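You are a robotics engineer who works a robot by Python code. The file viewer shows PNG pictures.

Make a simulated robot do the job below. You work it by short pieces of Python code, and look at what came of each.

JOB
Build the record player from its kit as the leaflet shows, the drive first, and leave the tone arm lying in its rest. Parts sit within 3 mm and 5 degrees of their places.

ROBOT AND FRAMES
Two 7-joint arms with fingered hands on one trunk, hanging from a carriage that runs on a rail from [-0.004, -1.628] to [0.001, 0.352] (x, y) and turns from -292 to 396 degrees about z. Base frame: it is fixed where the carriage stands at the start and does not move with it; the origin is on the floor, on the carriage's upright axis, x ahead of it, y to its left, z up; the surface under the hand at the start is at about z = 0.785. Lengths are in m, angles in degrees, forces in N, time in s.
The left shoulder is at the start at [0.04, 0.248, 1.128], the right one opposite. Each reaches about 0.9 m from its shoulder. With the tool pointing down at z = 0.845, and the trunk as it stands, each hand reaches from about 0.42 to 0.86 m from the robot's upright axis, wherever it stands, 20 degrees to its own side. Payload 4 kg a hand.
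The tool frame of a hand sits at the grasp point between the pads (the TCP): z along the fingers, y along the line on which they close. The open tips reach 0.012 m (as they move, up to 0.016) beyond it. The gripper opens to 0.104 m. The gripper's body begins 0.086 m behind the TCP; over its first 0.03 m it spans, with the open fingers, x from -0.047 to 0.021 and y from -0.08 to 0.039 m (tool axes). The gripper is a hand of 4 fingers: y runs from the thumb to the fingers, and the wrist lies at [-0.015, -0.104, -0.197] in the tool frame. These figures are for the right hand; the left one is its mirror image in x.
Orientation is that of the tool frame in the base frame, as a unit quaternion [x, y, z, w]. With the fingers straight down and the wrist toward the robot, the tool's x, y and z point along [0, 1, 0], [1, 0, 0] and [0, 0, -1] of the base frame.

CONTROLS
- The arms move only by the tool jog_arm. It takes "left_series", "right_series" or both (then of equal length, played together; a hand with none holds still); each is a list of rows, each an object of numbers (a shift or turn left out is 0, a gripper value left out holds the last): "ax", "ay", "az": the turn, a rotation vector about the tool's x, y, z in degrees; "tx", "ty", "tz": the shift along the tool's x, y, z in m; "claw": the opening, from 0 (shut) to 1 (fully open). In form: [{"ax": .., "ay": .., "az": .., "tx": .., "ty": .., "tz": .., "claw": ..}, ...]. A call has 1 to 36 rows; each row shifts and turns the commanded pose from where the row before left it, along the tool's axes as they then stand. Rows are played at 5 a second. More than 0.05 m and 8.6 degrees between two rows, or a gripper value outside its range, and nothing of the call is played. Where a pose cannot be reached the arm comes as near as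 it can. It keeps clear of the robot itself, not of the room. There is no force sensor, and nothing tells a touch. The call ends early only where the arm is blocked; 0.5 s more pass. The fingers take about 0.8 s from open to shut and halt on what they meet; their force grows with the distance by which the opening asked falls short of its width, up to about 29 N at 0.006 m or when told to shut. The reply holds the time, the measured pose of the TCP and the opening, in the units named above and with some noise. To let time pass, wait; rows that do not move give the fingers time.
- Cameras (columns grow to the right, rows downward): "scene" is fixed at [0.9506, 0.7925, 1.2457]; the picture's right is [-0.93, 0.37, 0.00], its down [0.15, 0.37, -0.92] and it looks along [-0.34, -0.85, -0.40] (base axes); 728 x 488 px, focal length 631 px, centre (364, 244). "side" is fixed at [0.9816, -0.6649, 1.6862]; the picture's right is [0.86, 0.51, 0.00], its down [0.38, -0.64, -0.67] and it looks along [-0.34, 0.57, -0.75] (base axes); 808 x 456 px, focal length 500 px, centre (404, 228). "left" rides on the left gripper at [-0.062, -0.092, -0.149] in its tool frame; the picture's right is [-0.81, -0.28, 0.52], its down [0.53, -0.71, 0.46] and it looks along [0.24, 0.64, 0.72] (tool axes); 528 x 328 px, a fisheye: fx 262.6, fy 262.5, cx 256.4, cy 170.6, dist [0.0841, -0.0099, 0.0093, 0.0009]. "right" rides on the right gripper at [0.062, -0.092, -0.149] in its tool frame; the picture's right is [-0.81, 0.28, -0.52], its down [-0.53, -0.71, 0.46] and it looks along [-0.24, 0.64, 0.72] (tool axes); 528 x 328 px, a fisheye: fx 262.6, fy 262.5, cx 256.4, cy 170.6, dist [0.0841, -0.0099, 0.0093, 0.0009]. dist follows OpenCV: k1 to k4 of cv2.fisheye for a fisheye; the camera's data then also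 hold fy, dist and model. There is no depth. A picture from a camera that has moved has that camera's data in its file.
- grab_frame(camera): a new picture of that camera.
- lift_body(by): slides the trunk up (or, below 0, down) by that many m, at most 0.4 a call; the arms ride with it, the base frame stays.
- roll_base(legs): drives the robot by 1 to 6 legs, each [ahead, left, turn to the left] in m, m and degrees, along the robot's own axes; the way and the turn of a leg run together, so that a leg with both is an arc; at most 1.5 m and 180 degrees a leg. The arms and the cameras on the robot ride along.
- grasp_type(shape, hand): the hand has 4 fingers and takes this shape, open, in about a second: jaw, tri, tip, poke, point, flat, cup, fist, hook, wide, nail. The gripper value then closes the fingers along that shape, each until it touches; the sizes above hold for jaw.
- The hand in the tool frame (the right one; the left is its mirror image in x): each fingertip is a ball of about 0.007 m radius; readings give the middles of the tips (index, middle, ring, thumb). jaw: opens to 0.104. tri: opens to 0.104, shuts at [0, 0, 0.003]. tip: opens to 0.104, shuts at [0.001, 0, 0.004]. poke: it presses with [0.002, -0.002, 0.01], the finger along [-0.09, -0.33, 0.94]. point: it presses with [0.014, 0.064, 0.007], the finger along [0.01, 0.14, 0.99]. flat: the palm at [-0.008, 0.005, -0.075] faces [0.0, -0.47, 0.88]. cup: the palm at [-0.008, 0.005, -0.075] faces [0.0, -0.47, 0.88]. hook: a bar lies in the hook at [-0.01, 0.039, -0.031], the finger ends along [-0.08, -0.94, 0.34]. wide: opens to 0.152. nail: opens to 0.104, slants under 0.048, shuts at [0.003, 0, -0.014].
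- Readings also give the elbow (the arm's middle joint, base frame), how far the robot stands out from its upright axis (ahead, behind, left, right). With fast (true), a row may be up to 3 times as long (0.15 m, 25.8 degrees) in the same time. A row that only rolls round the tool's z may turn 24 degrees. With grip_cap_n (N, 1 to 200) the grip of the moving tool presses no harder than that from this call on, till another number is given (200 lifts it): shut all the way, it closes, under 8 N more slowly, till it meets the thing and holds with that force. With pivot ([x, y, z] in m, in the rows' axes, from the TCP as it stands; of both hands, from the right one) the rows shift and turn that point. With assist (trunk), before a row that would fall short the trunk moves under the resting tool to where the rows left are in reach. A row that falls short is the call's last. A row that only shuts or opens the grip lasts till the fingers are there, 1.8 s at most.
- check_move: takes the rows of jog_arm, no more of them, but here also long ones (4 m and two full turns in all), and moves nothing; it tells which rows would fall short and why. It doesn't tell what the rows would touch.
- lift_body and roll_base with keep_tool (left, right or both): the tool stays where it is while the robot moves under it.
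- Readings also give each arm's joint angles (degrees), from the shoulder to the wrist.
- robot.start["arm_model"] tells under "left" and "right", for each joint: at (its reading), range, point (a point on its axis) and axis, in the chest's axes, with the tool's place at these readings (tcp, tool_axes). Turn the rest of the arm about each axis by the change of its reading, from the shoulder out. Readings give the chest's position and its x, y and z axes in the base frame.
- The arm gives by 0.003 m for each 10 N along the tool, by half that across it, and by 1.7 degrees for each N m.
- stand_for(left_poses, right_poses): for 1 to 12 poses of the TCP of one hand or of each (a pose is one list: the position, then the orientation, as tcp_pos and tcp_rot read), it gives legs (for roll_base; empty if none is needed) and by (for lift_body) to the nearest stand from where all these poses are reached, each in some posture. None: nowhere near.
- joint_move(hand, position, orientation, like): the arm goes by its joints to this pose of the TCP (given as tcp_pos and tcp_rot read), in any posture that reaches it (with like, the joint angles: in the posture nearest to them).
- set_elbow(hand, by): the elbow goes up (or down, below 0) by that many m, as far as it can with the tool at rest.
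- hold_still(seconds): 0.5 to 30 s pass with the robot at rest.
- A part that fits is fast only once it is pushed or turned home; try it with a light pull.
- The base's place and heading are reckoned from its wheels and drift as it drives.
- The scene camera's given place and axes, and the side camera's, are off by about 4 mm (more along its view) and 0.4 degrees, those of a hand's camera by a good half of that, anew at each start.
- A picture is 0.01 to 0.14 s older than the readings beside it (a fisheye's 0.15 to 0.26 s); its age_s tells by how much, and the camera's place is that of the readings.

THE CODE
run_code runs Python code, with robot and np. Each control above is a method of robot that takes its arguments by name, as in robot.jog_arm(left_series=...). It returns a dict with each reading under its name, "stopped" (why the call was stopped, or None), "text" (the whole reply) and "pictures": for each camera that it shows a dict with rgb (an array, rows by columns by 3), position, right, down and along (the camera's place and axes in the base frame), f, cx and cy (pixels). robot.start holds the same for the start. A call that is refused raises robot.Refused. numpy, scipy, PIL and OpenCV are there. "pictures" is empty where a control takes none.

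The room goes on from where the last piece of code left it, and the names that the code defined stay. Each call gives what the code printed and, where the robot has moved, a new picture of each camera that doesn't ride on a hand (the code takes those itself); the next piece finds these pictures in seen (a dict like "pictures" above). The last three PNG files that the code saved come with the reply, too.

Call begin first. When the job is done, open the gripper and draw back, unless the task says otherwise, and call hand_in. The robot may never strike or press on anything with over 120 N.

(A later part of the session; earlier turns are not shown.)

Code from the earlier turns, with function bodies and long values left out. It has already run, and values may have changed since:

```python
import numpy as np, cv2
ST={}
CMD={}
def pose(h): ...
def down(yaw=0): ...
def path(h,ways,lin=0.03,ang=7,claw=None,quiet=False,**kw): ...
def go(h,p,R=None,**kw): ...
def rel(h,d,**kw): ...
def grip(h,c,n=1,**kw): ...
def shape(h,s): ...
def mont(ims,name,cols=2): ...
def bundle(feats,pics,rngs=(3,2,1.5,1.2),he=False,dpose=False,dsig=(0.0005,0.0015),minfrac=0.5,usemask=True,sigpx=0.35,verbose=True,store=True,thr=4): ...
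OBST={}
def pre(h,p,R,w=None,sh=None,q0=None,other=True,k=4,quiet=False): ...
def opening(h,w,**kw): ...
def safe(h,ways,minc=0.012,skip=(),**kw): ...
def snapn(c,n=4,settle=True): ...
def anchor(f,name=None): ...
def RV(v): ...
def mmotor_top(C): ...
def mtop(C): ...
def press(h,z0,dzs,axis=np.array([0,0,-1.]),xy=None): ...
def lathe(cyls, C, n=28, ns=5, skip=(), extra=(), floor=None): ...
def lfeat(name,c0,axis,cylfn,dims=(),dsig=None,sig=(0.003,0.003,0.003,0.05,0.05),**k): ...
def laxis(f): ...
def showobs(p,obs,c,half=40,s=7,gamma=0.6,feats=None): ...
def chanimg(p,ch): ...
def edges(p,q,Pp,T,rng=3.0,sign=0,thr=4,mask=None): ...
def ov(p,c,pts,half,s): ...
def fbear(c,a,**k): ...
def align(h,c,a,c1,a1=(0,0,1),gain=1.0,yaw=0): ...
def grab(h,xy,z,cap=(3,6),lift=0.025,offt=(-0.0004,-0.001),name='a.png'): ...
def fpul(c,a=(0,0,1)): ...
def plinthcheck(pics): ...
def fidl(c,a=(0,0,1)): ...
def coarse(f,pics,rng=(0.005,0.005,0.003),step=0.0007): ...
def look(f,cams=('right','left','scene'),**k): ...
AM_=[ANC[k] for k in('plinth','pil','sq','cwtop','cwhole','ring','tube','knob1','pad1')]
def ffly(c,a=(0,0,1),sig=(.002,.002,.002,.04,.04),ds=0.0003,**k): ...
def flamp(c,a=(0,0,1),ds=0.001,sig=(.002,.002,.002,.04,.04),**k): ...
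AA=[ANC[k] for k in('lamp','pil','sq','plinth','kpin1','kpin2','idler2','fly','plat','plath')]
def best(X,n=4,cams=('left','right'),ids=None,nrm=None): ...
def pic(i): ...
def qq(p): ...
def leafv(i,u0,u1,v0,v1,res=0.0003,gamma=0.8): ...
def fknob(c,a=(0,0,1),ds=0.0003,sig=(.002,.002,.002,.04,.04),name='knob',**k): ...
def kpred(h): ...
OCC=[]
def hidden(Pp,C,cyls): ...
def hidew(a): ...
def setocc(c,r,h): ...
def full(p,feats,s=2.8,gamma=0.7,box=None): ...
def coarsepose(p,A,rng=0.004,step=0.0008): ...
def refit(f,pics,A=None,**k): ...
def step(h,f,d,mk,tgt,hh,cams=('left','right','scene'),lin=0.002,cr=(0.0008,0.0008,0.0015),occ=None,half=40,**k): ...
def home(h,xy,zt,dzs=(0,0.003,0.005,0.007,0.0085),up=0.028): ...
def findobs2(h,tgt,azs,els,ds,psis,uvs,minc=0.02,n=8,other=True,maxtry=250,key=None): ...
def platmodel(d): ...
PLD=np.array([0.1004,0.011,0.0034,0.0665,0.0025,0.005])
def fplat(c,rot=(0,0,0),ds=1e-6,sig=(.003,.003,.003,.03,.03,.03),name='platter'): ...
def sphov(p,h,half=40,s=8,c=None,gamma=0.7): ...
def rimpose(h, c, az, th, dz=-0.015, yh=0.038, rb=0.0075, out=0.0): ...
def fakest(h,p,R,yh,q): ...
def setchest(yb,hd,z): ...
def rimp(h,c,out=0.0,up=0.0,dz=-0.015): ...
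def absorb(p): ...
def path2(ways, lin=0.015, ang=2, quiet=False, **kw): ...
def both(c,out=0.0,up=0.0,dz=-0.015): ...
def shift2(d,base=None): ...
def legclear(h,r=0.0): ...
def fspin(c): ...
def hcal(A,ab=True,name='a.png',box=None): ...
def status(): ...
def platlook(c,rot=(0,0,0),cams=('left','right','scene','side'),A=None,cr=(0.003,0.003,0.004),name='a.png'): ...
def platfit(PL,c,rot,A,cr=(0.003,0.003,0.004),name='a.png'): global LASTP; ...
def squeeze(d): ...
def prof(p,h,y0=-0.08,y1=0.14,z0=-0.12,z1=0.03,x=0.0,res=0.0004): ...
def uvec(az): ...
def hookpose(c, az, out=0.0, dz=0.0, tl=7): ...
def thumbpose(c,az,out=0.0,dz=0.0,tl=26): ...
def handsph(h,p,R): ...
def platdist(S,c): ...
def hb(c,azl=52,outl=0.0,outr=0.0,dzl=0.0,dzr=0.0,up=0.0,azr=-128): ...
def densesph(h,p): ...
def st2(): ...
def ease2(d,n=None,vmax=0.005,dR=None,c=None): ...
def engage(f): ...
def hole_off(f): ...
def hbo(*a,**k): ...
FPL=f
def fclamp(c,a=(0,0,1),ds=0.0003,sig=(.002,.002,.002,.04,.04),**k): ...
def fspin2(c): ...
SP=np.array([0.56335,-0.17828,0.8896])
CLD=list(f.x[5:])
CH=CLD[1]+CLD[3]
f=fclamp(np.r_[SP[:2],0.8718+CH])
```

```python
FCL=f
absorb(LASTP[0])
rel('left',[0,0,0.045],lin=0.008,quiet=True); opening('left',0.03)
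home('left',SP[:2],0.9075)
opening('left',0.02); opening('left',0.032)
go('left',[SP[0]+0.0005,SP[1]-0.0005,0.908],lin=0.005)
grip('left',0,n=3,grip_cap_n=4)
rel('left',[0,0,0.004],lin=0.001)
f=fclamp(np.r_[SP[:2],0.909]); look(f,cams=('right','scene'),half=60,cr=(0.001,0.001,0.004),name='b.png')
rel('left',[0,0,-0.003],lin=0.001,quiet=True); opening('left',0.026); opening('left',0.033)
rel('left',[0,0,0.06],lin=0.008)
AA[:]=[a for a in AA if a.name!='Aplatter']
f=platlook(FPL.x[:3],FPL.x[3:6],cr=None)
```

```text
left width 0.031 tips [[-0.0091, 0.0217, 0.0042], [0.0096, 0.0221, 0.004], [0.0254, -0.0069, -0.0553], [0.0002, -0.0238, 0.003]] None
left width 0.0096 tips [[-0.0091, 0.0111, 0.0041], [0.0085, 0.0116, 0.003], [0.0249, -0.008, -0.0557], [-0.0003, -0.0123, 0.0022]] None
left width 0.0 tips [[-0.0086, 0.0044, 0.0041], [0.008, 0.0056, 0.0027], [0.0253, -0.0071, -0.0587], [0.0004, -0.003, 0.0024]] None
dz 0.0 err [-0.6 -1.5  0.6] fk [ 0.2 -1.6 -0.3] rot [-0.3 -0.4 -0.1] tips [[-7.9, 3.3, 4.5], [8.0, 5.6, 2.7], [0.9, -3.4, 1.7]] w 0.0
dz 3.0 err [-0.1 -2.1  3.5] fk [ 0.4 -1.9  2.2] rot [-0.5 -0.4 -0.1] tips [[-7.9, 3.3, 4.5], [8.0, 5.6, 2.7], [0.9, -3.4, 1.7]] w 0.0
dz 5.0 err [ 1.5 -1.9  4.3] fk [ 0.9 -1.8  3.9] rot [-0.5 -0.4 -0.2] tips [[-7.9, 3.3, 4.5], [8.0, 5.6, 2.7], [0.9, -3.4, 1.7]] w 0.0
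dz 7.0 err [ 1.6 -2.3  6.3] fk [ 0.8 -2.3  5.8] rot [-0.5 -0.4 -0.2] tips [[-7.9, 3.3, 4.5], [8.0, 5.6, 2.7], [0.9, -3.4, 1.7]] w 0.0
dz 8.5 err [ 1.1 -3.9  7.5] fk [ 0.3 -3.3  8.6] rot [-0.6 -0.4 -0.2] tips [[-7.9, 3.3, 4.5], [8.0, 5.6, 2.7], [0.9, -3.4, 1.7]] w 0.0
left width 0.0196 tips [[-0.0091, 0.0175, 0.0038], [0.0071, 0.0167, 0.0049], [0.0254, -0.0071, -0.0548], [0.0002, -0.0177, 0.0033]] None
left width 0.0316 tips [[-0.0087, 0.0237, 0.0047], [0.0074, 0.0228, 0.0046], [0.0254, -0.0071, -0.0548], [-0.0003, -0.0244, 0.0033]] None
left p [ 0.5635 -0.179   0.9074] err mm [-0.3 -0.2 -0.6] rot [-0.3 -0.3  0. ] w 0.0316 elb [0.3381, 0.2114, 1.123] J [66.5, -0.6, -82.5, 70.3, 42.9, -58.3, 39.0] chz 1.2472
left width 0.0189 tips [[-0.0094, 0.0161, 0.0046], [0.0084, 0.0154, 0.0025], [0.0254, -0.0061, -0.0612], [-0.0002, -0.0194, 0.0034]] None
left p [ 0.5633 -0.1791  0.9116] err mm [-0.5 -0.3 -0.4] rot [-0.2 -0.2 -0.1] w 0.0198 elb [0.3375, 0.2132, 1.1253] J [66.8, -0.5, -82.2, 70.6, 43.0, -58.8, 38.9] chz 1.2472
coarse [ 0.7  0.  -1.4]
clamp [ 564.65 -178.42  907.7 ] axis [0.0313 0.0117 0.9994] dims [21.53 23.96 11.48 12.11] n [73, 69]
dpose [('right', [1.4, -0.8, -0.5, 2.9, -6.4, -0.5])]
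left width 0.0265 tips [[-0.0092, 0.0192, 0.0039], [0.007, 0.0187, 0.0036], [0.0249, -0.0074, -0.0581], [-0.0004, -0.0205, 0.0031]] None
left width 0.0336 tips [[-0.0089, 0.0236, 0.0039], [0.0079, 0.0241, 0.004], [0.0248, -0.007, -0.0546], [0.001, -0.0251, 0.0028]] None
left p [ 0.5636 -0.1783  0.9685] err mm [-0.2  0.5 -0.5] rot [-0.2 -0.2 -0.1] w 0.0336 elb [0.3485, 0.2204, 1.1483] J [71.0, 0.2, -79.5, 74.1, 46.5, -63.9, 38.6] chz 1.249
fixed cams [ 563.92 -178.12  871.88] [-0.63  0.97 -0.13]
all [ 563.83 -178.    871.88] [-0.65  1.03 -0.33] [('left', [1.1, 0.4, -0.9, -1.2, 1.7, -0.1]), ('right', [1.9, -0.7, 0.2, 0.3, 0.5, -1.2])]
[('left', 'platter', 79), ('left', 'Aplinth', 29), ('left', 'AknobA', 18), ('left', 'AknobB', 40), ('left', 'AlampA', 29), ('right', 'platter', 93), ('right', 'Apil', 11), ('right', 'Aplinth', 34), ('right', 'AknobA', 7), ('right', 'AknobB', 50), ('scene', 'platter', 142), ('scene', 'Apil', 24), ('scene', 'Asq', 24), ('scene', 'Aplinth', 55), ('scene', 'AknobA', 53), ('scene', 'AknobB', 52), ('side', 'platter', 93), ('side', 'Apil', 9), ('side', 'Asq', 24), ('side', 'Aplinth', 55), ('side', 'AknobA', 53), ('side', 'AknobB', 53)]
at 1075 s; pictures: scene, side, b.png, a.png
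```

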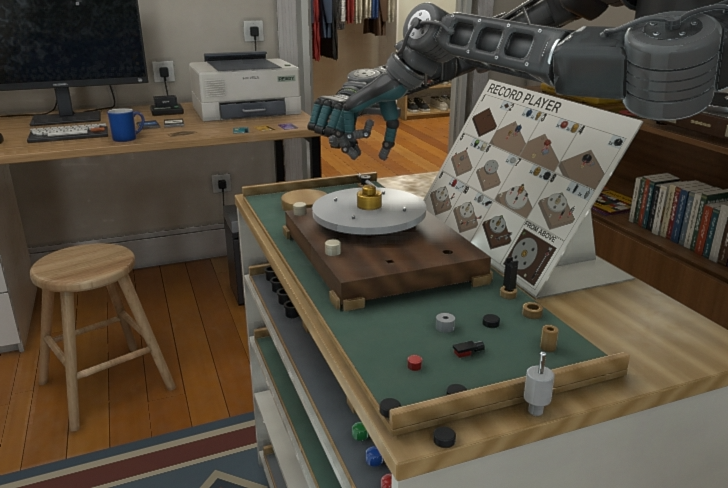

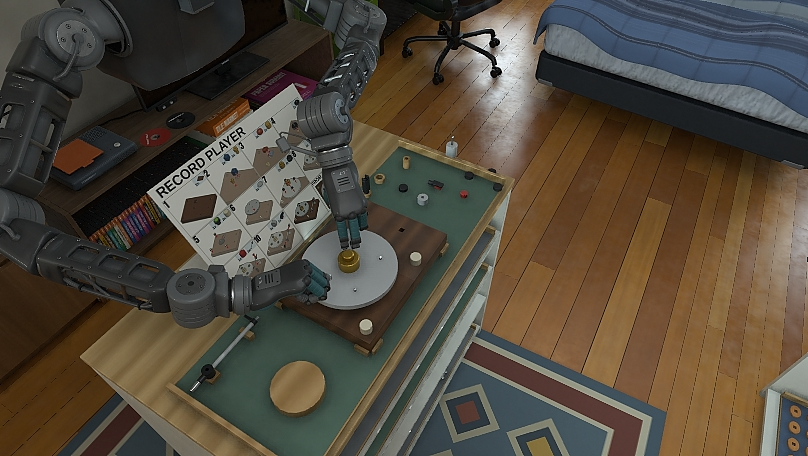

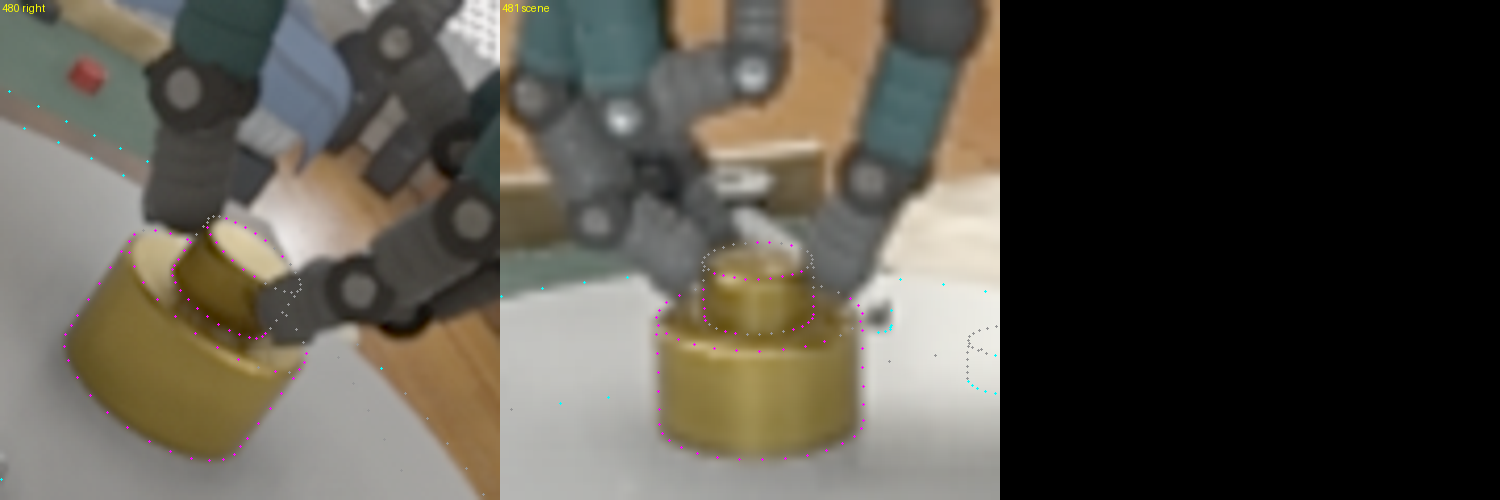

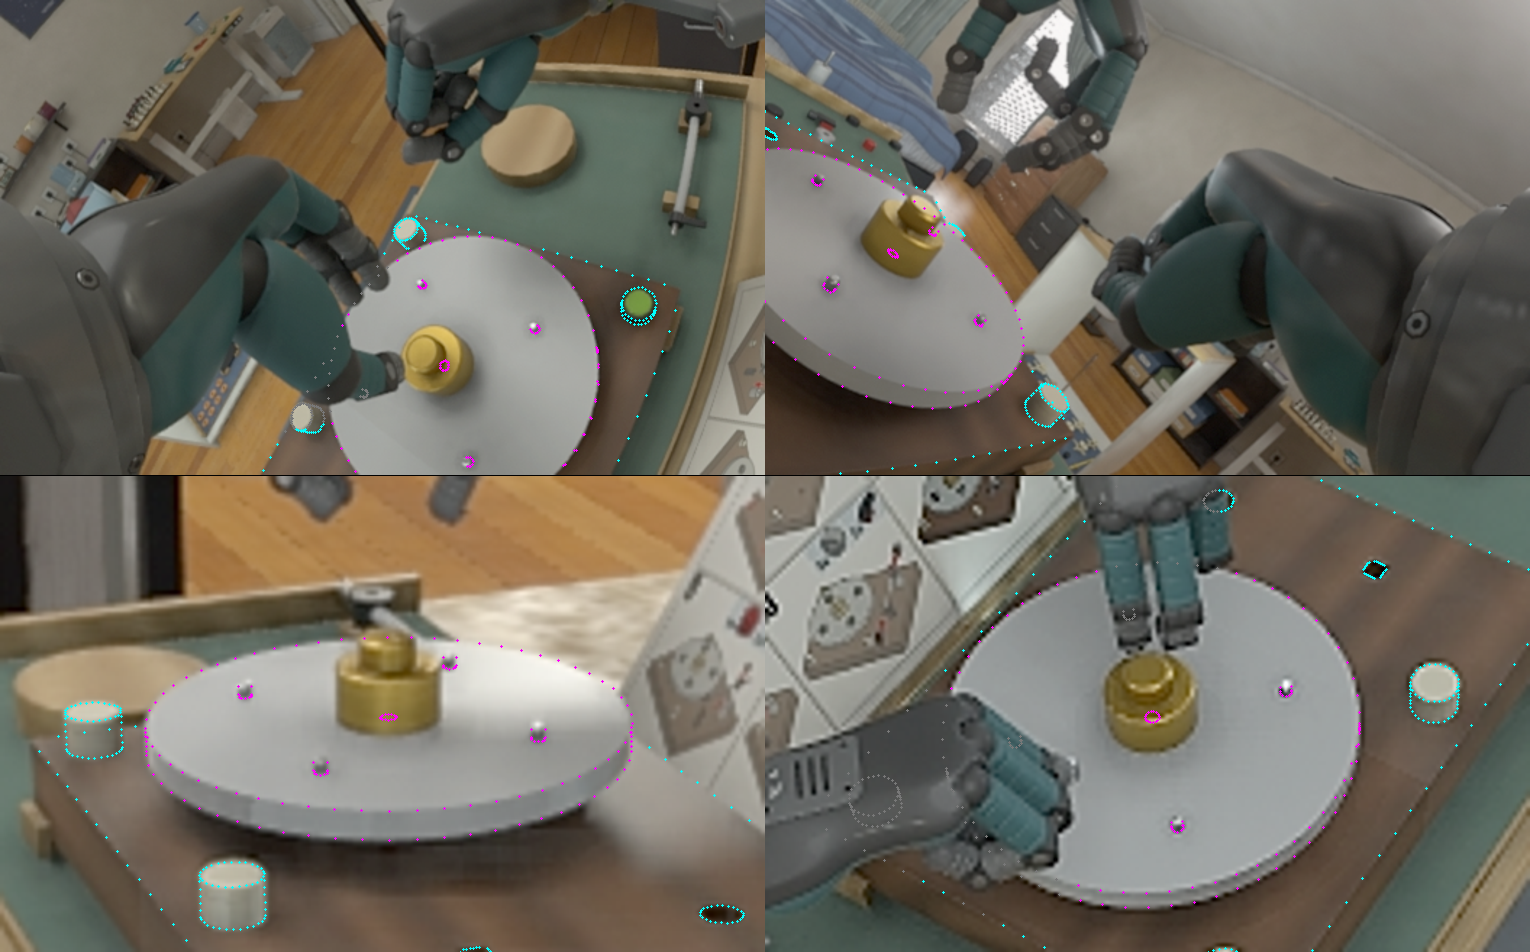

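```python
FPL=f; OCC[:]=[]
OBST['clampA']=(0.5638,-0.178,0.0215,0.87,0.908); del OBST['flypin']
OBST['platter']=(0.5637,-0.1781,0.1005,0.86,0.872)
safe('left',[(np.array([0.55,0.0,0.97]),None),(np.array([0.5056,0.1402,0.93]),down(-45))],minc=0.02)
shape('left','nail'); opening('left',0.05); opening('left',0.034)
for yaw in(-35,-45,-55): pre('left',[0.5056,0.1402,0.789],down(yaw),w=0.034,k=6)
safe('left',[(np.array([0.5056,0.1402,0.815]),down(-45),0.015)],minc=0.005)
PADD=[0.012,0.008]
def fpad(c,a=(0,0,1),ds=0.0002,sig=(.002,.002,.002,.04,.04),name='pad',**k):
    return lfeat(name,c,a,lambda d:[(d[0],-d[1],0)],dims=PADD,dsig=[ds]*2,sig=sig,**k)
AM_[:]=[a for a in AM_ if a.name!='Apad1']
f=fpad([0.5056,0.1402,0.8035],ds=0.0005,sig=(.002,.002,.0005,.002,.002)); look(f,cams=('left','scene'),A=AM_,half=40)
```

```text
path left ikerr 0.0000 [ 62.  56. -77. 114.  63. -51.  15.] clampA 50, other 83, platter 86, rest 95
left p [0.5069 0.1401 0.9293] err mm [ 1.3 -0.1 -0.7] rot [-0.  -0.3  0. ] w 0.0336 elb [0.2223, 0.5023, 1.1573] J [61.9, 55.9, -77.1, 113.6, 62.5, -50.0, 14.8] chz 1.2488
left nail 0.0914 [[-0.0012, 0.058, 0.0017], [0.0087, -0.0039, -0.0443], [0.0248, -0.007, -0.0546], [0.0005, -0.0589, 0.0022]] None
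left width 0.0502 tips [[-0.0009, 0.0322, -0.0118], [0.0095, -0.0039, -0.0466], [0.0248, -0.007, -0.0546], [0.0, -0.0333, -0.0128]] None
left width 0.0351 tips [[-0.0018, 0.0241, -0.0138], [0.0095, -0.0039, -0.0466], [0.0248, -0.007, -0.0546], [-0.0014, -0.0243, -0.0144]] None
pre left [ 47.  49. -79. 102.  40. -41.  30.] err 0.0000 0.0 | mat -1, pad1 3, table 9, cw 11, ring 16, tube 27
pre left [ 51.  49. -82. 100.  52. -36.  13.] err 0.0000 0.0 | mat -1, pad1 3, table 9, cw 12, tube 20, ring 24
pre left [ 53.  49. -84.  97.  67. -35.  -7.] err 0.0000 0.0 | mat -1, pad1 3, table 9, cw 11, tube 15, ring 32
path left ikerr 0.0000 [ 53.  51. -82. 103.  54. -39.  14.] pad1 20, mat 24, cw 27, tube 28
left p [0.5071 0.1391 0.8124] err mm [ 1.5 -1.1 -2.6] rot [-0.1 -0.1 -0.1] w 0.0351 elb [0.2232, 0.4789, 1.1144] J [53.5, 50.9, -82.5, 103.3, 53.5, -38.7, 14.4] chz 1.2464
pad [505.53 139.91 803.41] axis [0.0003 0.0003 1.    ] dims [11.71  8.54] n [37, 51]
dpose [('left', [1.2, -0.3, -1.9, -0.9, -3.6, -0.8])]
at 1085 s; pictures: scene, side, a.png
```

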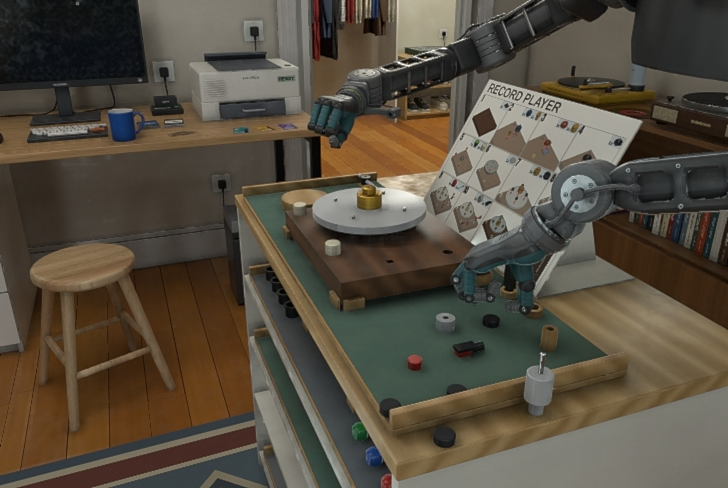

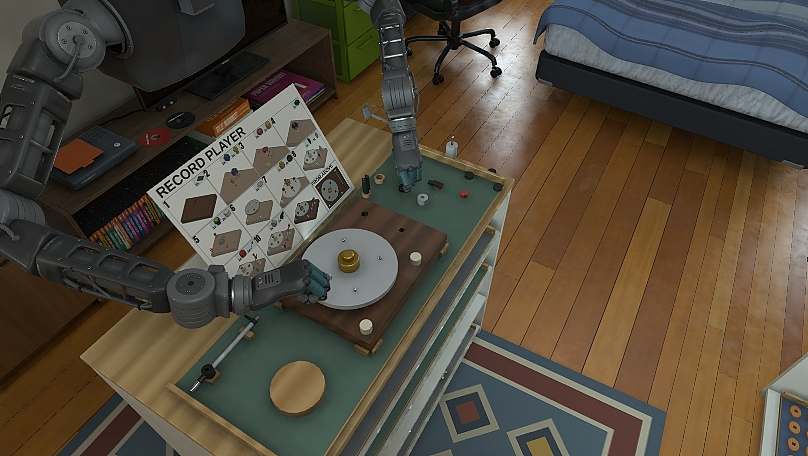

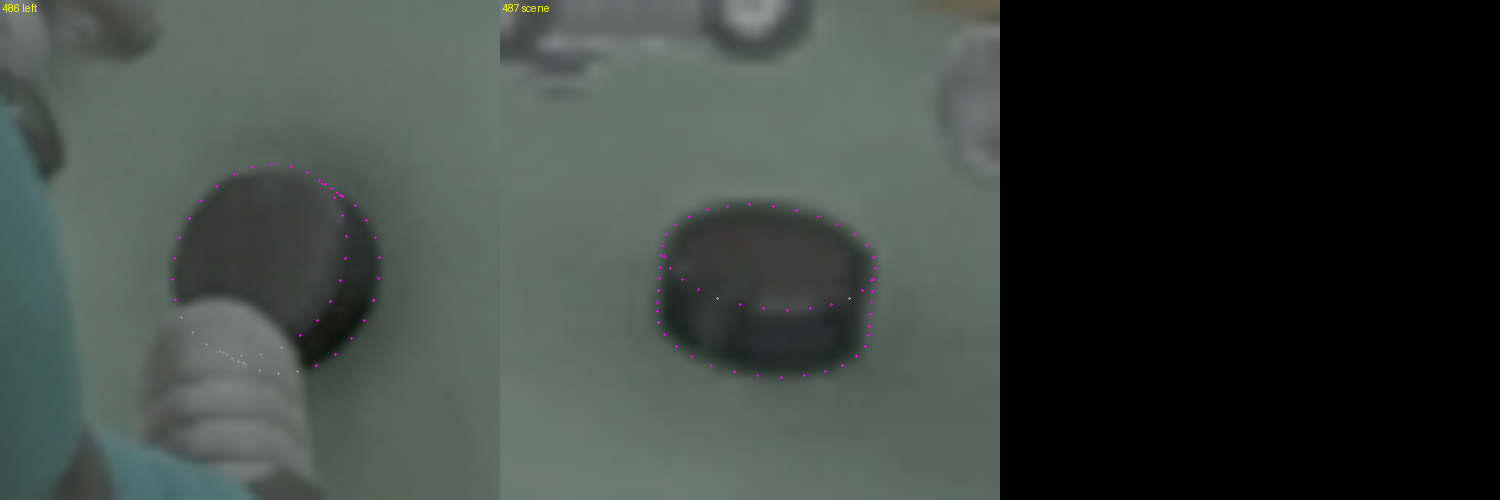

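```python
absorb(LASTP[0]); PADD=[0.0118,0.0083]; del OBST['pad1']
go('left',CMD['left'][0],down(-45),quiet=True)
grab('left',f.x[:2],0.7865,cap=(5,),lift=0.025,offt=(-0.0014,-0.001))
c0=np.r_[f.x[:2],CMD['left'][0][2]+0.0065+0.0083]
f=fpad(c0); look(f,cams=('left','scene'),A=AM_,half=40,cr=(0.002,0.002,0.003),name='b.png'); print((f.x[:3]-CMD['left'][0])*1000)
```

```text
left p [0.5075 0.1397 0.7881] err mm [ 0.3 -0.5  1.6] rot [-0.   0.1  0. ] w 0.0355 elb [0.2251, 0.4728, 1.105] J [51.6, 49.1, -83.0, 99.7, 52.6, -36.4, 13.5] chz 1.2465
left width 0.0202 tips [[-0.0036, 0.0176, -0.0138], [0.0092, -0.0043, -0.0559], [0.0252, -0.0059, -0.0633], [-0.0015, -0.0181, -0.0154]] None
left p [0.507  0.1406 0.8116] err mm [-0.2  0.4  0.1] rot [0.2 0.1 0. ] w 0.0197 elb [0.2235, 0.4791, 1.1116] J [53.2, 50.7, -82.0, 102.8, 54.0, -39.1, 13.7] chz 1.2464
0.0197 [[-0.0036, 0.0176, -0.0138], [0.0085, -0.0025, -0.0564], [0.025, -0.0052, -0.0642], [-0.0015, -0.0181, -0.0154]]
coarse [ 0.  -1.4  0.7]
pad [505.93 137.99 826.9 ] axis [ 0.026  -0.0192  0.9995] dims [11.59  8.49] n [35, 24]
dpose [('left', [0.1, 0.3, -0.5, 0.6, 2.5, -0.9])]
[-1.2956 -2.2053 15.399 ]
at 1092 s; pictures: scene, side, a.png, b.png
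```

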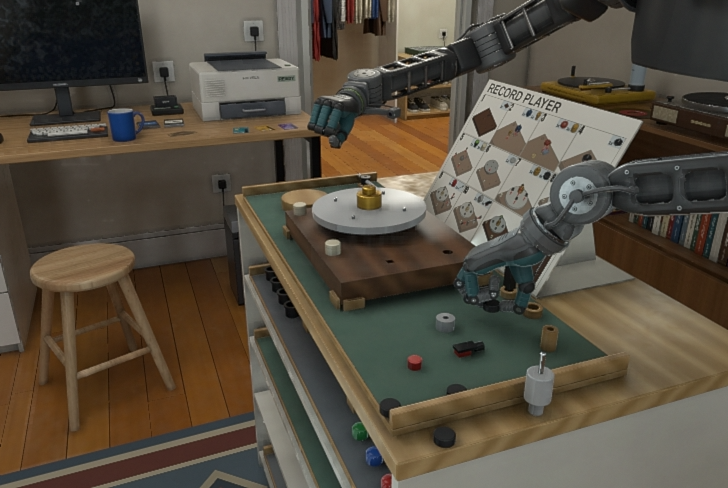

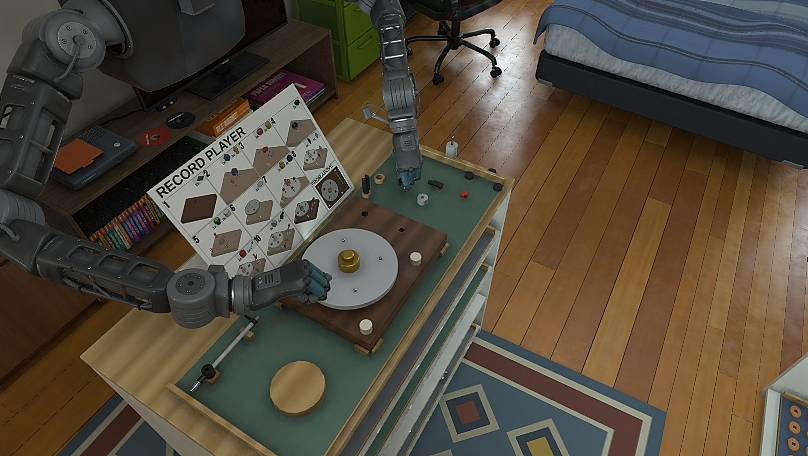

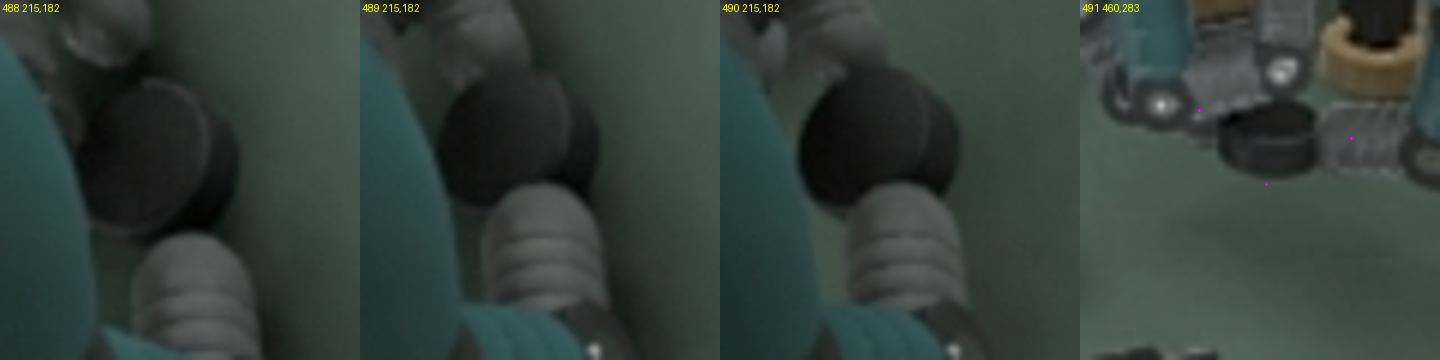

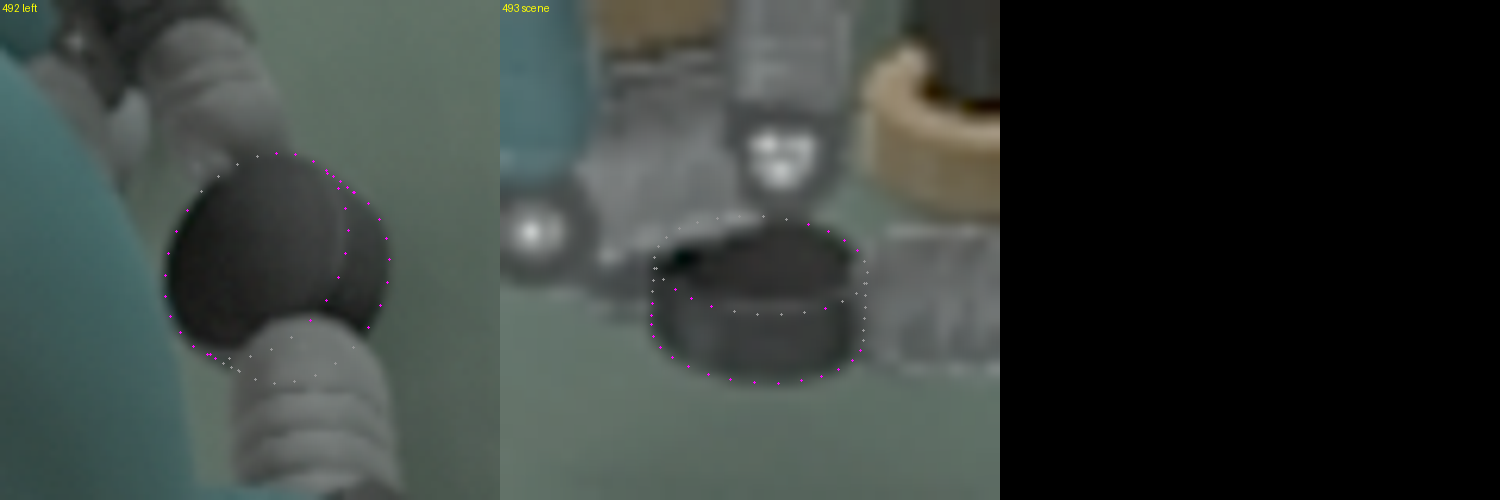

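```python
def pinpos(f,k): # k: 0 (+x,+y), 1 (-x,+y), 2 (-x,-y), 3 (+x,-y); top of the pin
    return f.x[:3]+RV(f.x[3:6])@np.r_[PLD[3]*np.cos(np.pi/4+k*np.pi/2),PLD[3]*np.sin(np.pi/4+k*np.pi/2),PLD[5]]
def held(h,f): return CMD[h][1].T@(f.x[:3]-CMD[h][0])
HOFF=held('left',f); print(HOFF)
safe('right',[(CMD['right'][0]+[0,-0.11,0.02],None)],minc=0.025)
K=2; tp=pinpos(FPL,K); R=down(-45); pt=tp+[0,0,0.012+PADD[1]]-R@HOFF
path('left',[(np.r_[CMD['left'][0][:2],0.925],None,0.008)])
safe('left',[(np.array([0.53,0.0,0.925]),R),(np.r_[pt[:2],0.925],R),(pt,R,0.006)],lin=0.014,ang=3,minc=0.008)
O=findobs2('right',tp,(-85,-100,-115),(14,20),(0.18,0.22),psis=(-60,-45,-30),n=6,uvs=((70,90),(100,160),(140,70),(210,60)),maxtry=50)
```

```text
[-0.0025  0.0006 -0.0154]
path right ikerr 0.0000 [ 20.  64. -27.  78. 150. -42. -99.] platter 91, leaf 110, clampA 117, plinth 117
right p [ 0.6108 -0.4057  0.9657] err mm [0.7 0.3 0.7] rot [ 0.2 -0.1  0.1] w 0.096 elb [0.1174, -0.523, 1.0895] J [16.4, 58.9, -17.7, 77.7, 140.1, -45.1, -93.7] chz 1.2484
left p [0.5069 0.1403 0.9255] err mm [-0.3  0.1  0.5] rot [0.2 0.1 0. ] w 0.019 elb [0.2267, 0.5007, 1.1546] J [62.3, 55.6, -77.8, 113.1, 62.8, -50.1, 14.7] chz 1.2475
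path left ikerr 0.0000 [ 64.  -5. -85.  69.  43. -56.  35.] clampA 10, platter 16, motor 34, plinth 50
left p [ 0.5188 -0.2225  0.8843] err mm [ 0.6 -0.2  1.1] rot [0.2 0.1 0. ] w 0.0195 elb [0.3342, 0.1894, 1.1195] J [66.5, -4.7, -87.6, 69.5, 45.5, -54.6, 36.8] chz 1.2455
85
0 (-100, 14, 0.18, (70, 90), -30) [ 0.6367 -0.3052  0.8738] [ 27.  43. -28.  64. 134. -50. -97.] platter 33, knobB 42, plinth 44
1 (-115, 14, 0.18, (70, 90), -30) [ 0.6117 -0.3335  0.8738] [ 11.  50. -22.  82. 138. -29. -95.] platter 46, other 55, plinth 55
2 (-115, 14, 0.18, (70, 90), -45) [ 0.6155 -0.326   0.9076] [   8.   46.  -14.   85.  137.  -33. -109.] other 44, platter 57, armtube2 71
3 (-115, 14, 0.18, (140, 70), -30) [ 0.6039 -0.3136  0.8715] [ 16.  53. -28.  84. 128. -33. -99.] platter 23, other 29, plinth 42
4 (-100, 14, 0.18, (70, 90), -45) [ 0.6384 -0.297   0.9076] [  24.   42.  -23.   68.  136.  -53. -111.] other 43, platter 49, leaf 62
5 (-115, 14, 0.18, (70, 90), -60) [ 0.6111 -0.3149  0.9403] [   5.   42.   -7.   88.  137.  -38. -123.] other 37, leaf 69, armtube2 70
at 1104 s; pictures: scene, side
```

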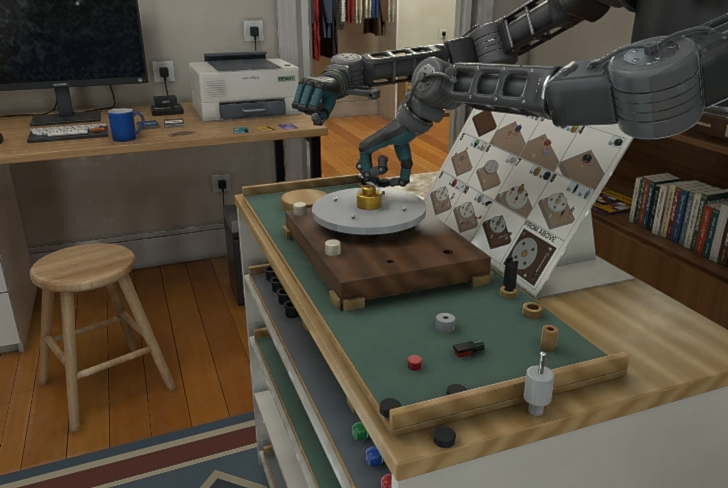

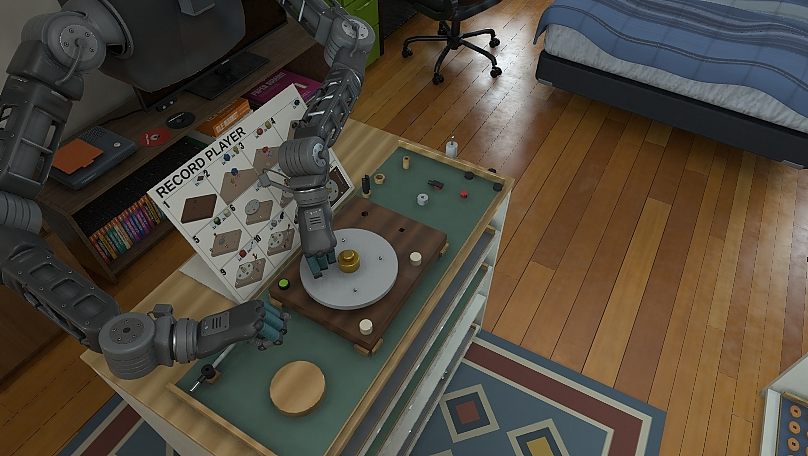

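```python
p,R=O[2]
safe('right',[(p+[0,-0.04,0.02],R),(p,R,0.012)],minc=0.025,ang=5)
PLACED=[]
def fplat2(f0,occ):
    f=fplat(f0.x[:3],f0.x[3:6],sig=(.0005,.0005,.0003,.015,.015,.03)); fn=f.fn; ca={}
    def g(x,C):
        Pp,T=fn(x,C); key=(tuple(np.round(C,3)),len(Pp))
        if key not in ca: ca[key]=hidden(Pp,C,occ)
        T=T.copy(); T[ca[key]]=0; return Pp,T
    f.fn=g; return f
def padlook(c,K,cams=('left','right','scene','side'),cr=(0.002,0.002,0.002),name='a.png',half=32,pics=None):
    global FPL,LASTP
    PL=pics or [snapn(cm,4,settle=(i==0)) for i,cm in enumerate(cams)]; LASTP=PL
    occ=[(FPL.x[0],FPL.x[1],0.023,0.8725,0.897),(FPL.x[0],FPL.x[1],0.013,0.89,0.909),(c[0],c[1],0.0133,c[2]-0.0093,c[2]+0.001)]+[(q[0],q[1],0.0133,0.8725,0.882) for q in PLACED]
    OCC[:]=occ+[(FPL.x[0],FPL.x[1],0.103,0.858,0.874)]
    g=fplat2(FPL,occ); f=fpad(c); hidew_=None
    for p in PL: coarsepose(p,AA+[anchor(g)])
    bundle([g]+AA,PL,rngs=(3,2,1.5,1.2),dpose=True,dsig=(0.002,0.003),minfrac=0.05,thr=2.5,verbose=False)
    Hh=[p for p in PL if p['cam'] in('left','right')]; f.pics=[p['id'] for p in Hh]
    if cr is not None: coarse(f,Hh,cr,0.0005)
    obs=bundle([f,g]+AA,PL,rngs=(2,1.5,1.2),dpose=True,dsig=(0.002,0.003),minfrac=0.05,thr=2.5,verbose=False)
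    FPL=g; tp=pinpos(g,K); b=f.x[:3]-laxis(f)*PADD[1]
    print('platter',np.round(g.x[:3]*1000,2),np.round(np.degrees(g.x[3:6]),2),'pad',np.round(f.x[:3]*1000,2),np.round(laxis(f),3),'n',[int(o[4].sum()) for o in obs if o[1] is f])
    print('  bottom-pin',np.round((b-tp)*1000,2),'top-pin',np.round((f.x[:2]-tp[:2])*1000,2),[(p['cam'],np.round(p['dpose'][:3]*1000,1).tolist()) for p in Hh])
    if name: mont([showobs(p,obs,(tp+b)/2 if p['cam']!='left' else f.x[:3],half if p['cam'] in('left','right') else half//2,(250/half) if p['cam'] in('left','right') else 250/(half//2),feats=[f,g]) for p in PL[:3]],name,3)
    f.off=(b+f.x[:3])/2-tp; f.off[2]=(b-tp)[2]; return f
f=padlook(CMD['left'][0]+CMD['left'][1]@HOFF,K)
```

```text
path right ikerr 0.0000 [   8.   46.  -14.   85.  138.  -33. -110.] other 44, platter 57, armtube2 71, armtube 73
right p [ 0.617  -0.3264  0.9071] err mm [ 1.5 -0.4 -0.5] rot [0.1 0.1 0.1] w 0.096 elb [0.1038, -0.4745, 1.0224] J [8.2, 45.7, -14.0, 83.9, 137.3, -33.3, -109.7] chz 1.248
platter [ 564.02 -177.97  871.78] [-0.5   1.14 -0.24] pad [ 515.68 -222.23  900.78] [ 0.006 -0.008  1.   ] n [32, 29]
  bottom-pin [-1.5   2.36 14.37] top-pin [-1.45  2.29] [('left', [-0.2, 1.5, 0.9]), ('right', [1.2, -0.2, 0.5])]
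at 1107 s; pictures: scene, side, a.png
```

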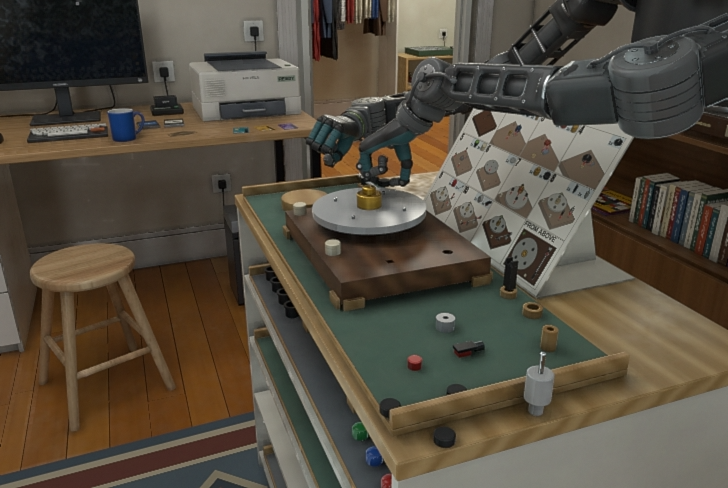

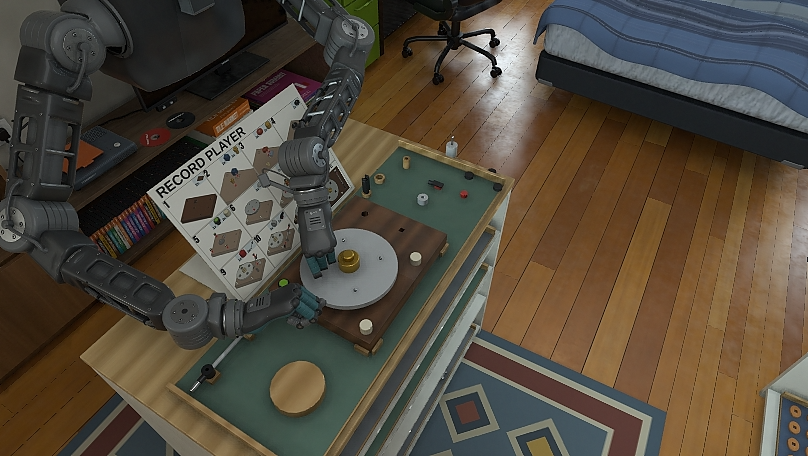

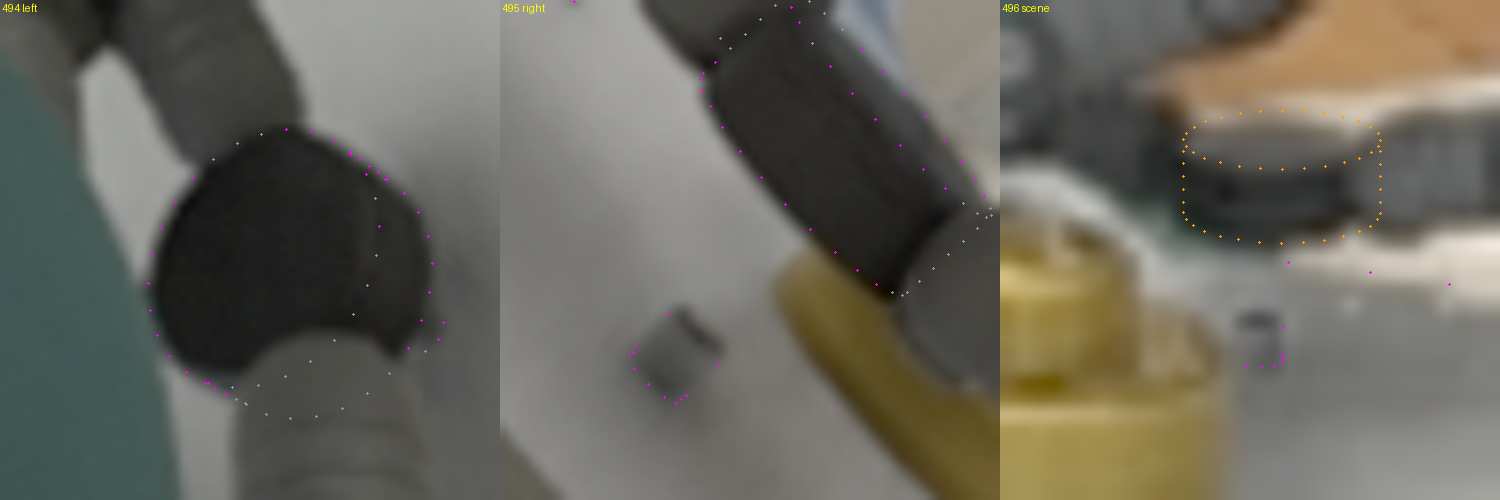

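```python
def padstep(f,dz=None,to=None,gain=1.0,lin=0.002,cr=(0.001,0.001,0.0015),**k):
    d=np.r_[-f.off[:2]*gain,dz if dz is not None else to-f.off[2]]
    if gain: rel('left',[d[0],d[1],0],lin=0.002,quiet=True)
    rel('left',[0,0,d[2]],lin=lin,quiet=True)
    return padlook(f.x[:3]+d,K,cr=cr,**k)
f=padstep(f,to=0.002)
```

```text
platter [ 563.72 -178.11  871.77] [-0.32  0.72 -0.4 ] pad [ 517.73 -225.44  888.11] [ 0.005 -0.034  0.999] n [35, 25]
  bottom-pin [ 1.02 -0.61  2.19] top-pin [ 1.07 -0.89] [('left', [-0.0, 0.8, 1.0]), ('right', [0.9, -0.3, 0.6])]
at 1109 s; pictures: scene, side, a.png
```

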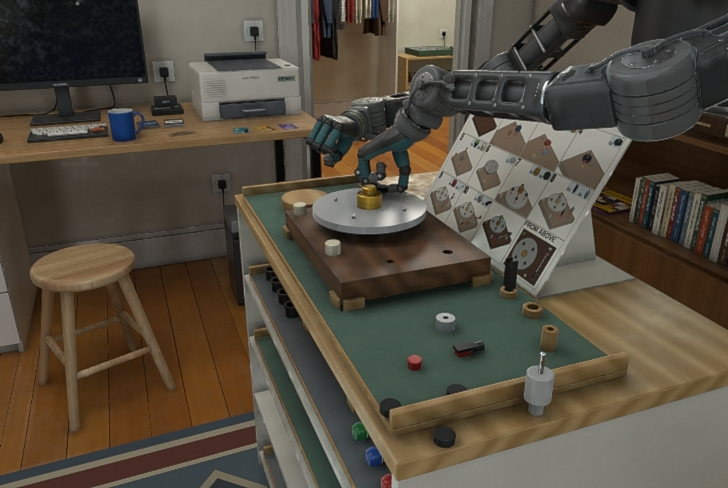

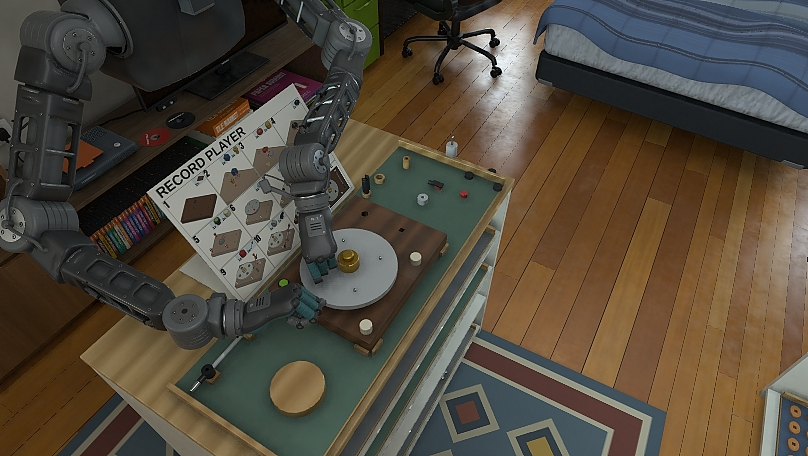

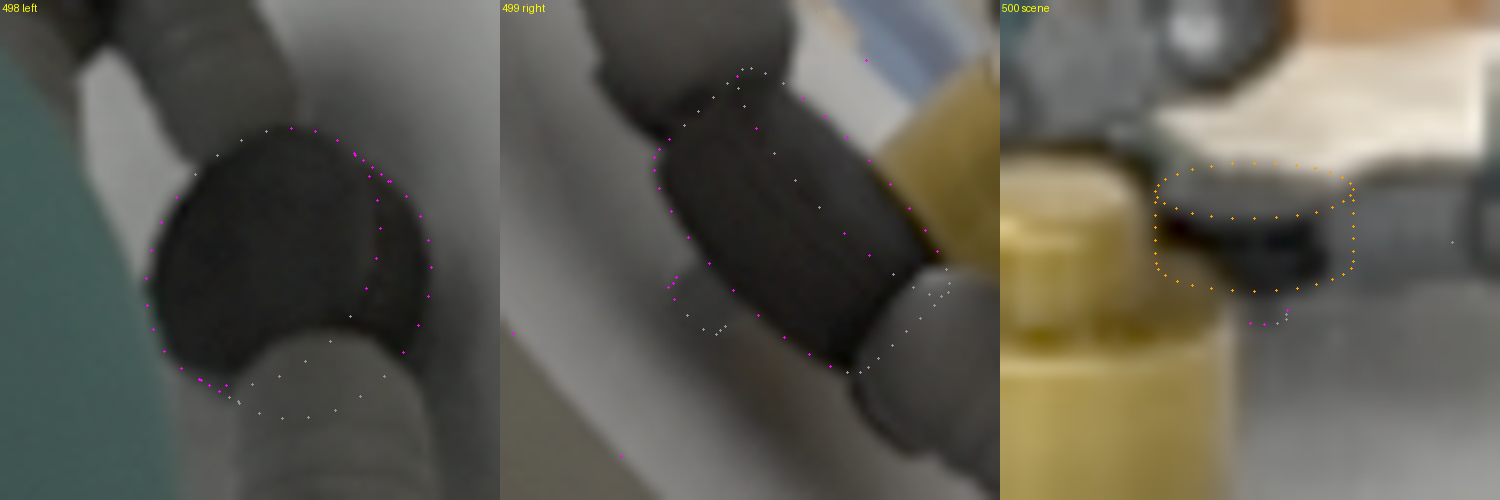

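```python
import inspect
print(PADD,PLD,K,f.x,f.off,CMD['left'][0],pose('left')[0],ST['left_width'])
f.off[:2]=(0.00075,-0.00065)
f=padstep(f,dz=-0.001,half=26)
```

```text
[0.0118, 0.0083] [0.1003 0.012  0.0033 0.0662 0.0027 0.005 ] 2 [ 0.5177 -0.2254  0.8881 -0.0343 -0.0054  0.0116  0.0088] [ 0.001  -0.0008  0.0022] [ 0.5196 -0.2246  0.8708] [ 0.52   -0.2242  0.8711] 0.0195
platter [ 563.97 -178.01  871.82] [-0.51  1.04 -0.21] pad [ 516.73 -224.73  887.19] [ 0.004 -0.043  0.999] n [36, 27]
  bottom-pin [-0.41  0.21  0.81] top-pin [-0.37 -0.14] [('left', [-0.3, 1.2, 1.3]), ('right', [1.1, -0.3, 0.5])]
at 1111 s; pictures: scene, side, a.png
```

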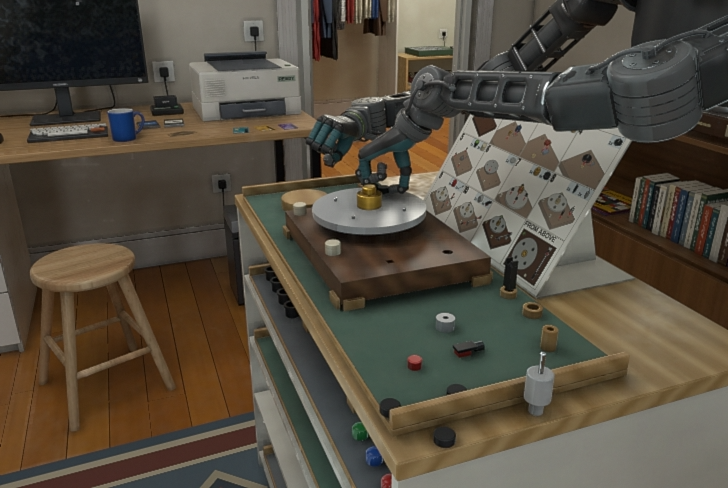

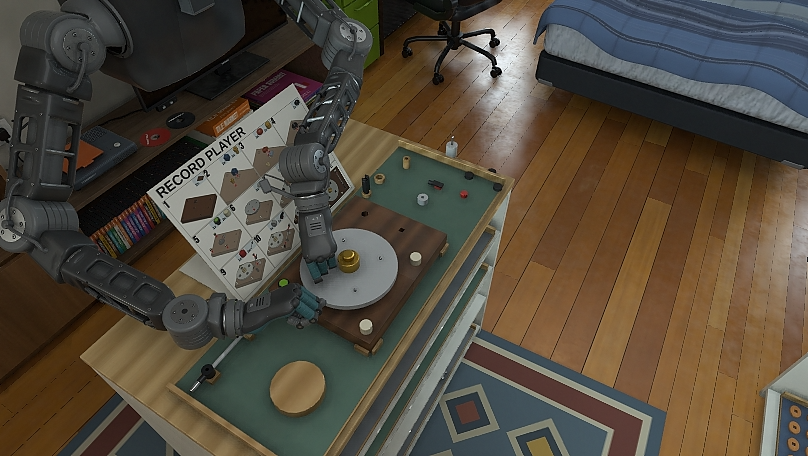

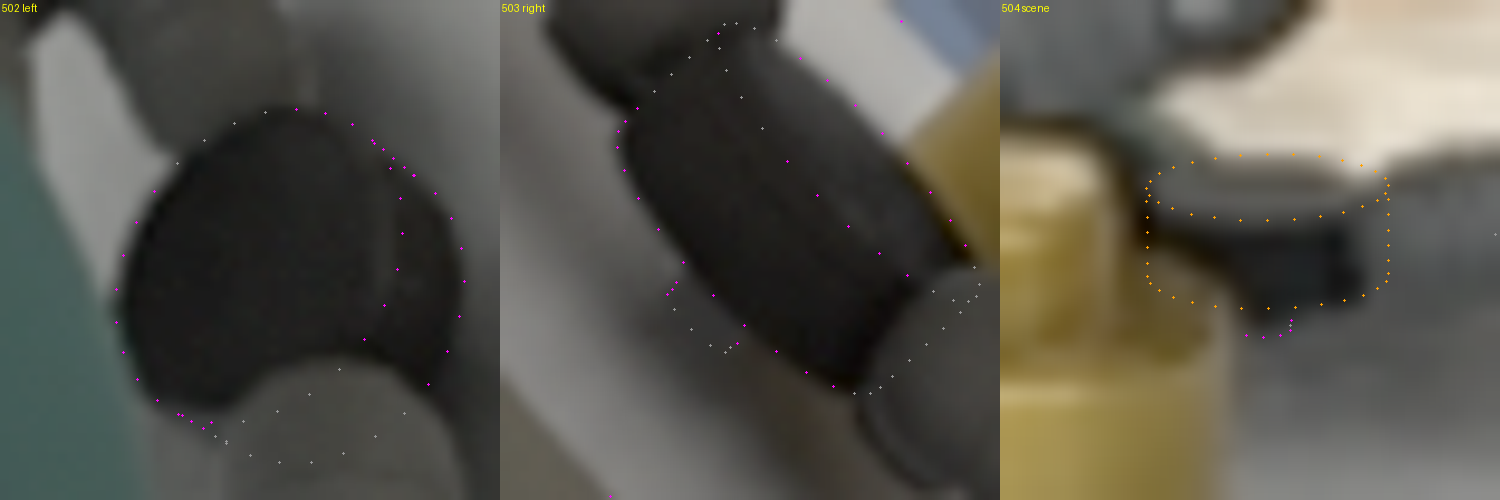

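```python
f=padstep(f,dz=-0.0035,gain=0.6,lin=0.001,half=26)
print(ST['left_fingertips'],ST['left_width'],held('left',f)*1000)
```

```text
platter [ 563.53 -178.15  871.84] [-0.31  0.35 -0.43] pad [ 516.78 -224.7   882.93] [0.035 0.026 0.999] n [36, 29]
  bottom-pin [ 0.07 -0.35 -2.74] top-pin [ 0.36 -0.13] [('left', [0.0, 1.3, 1.0]), ('right', [1.5, -0.3, 0.4])]
[[-0.0025, 0.0159, -0.0139], [0.0085, -0.0025, -0.0564], [0.025, -0.0052, -0.0642], [-0.003, -0.0193, -0.0145]] 0.0186 [ -2.1886  -1.126  -16.644 ]
at 1113 s; pictures: scene, side, a.png
```

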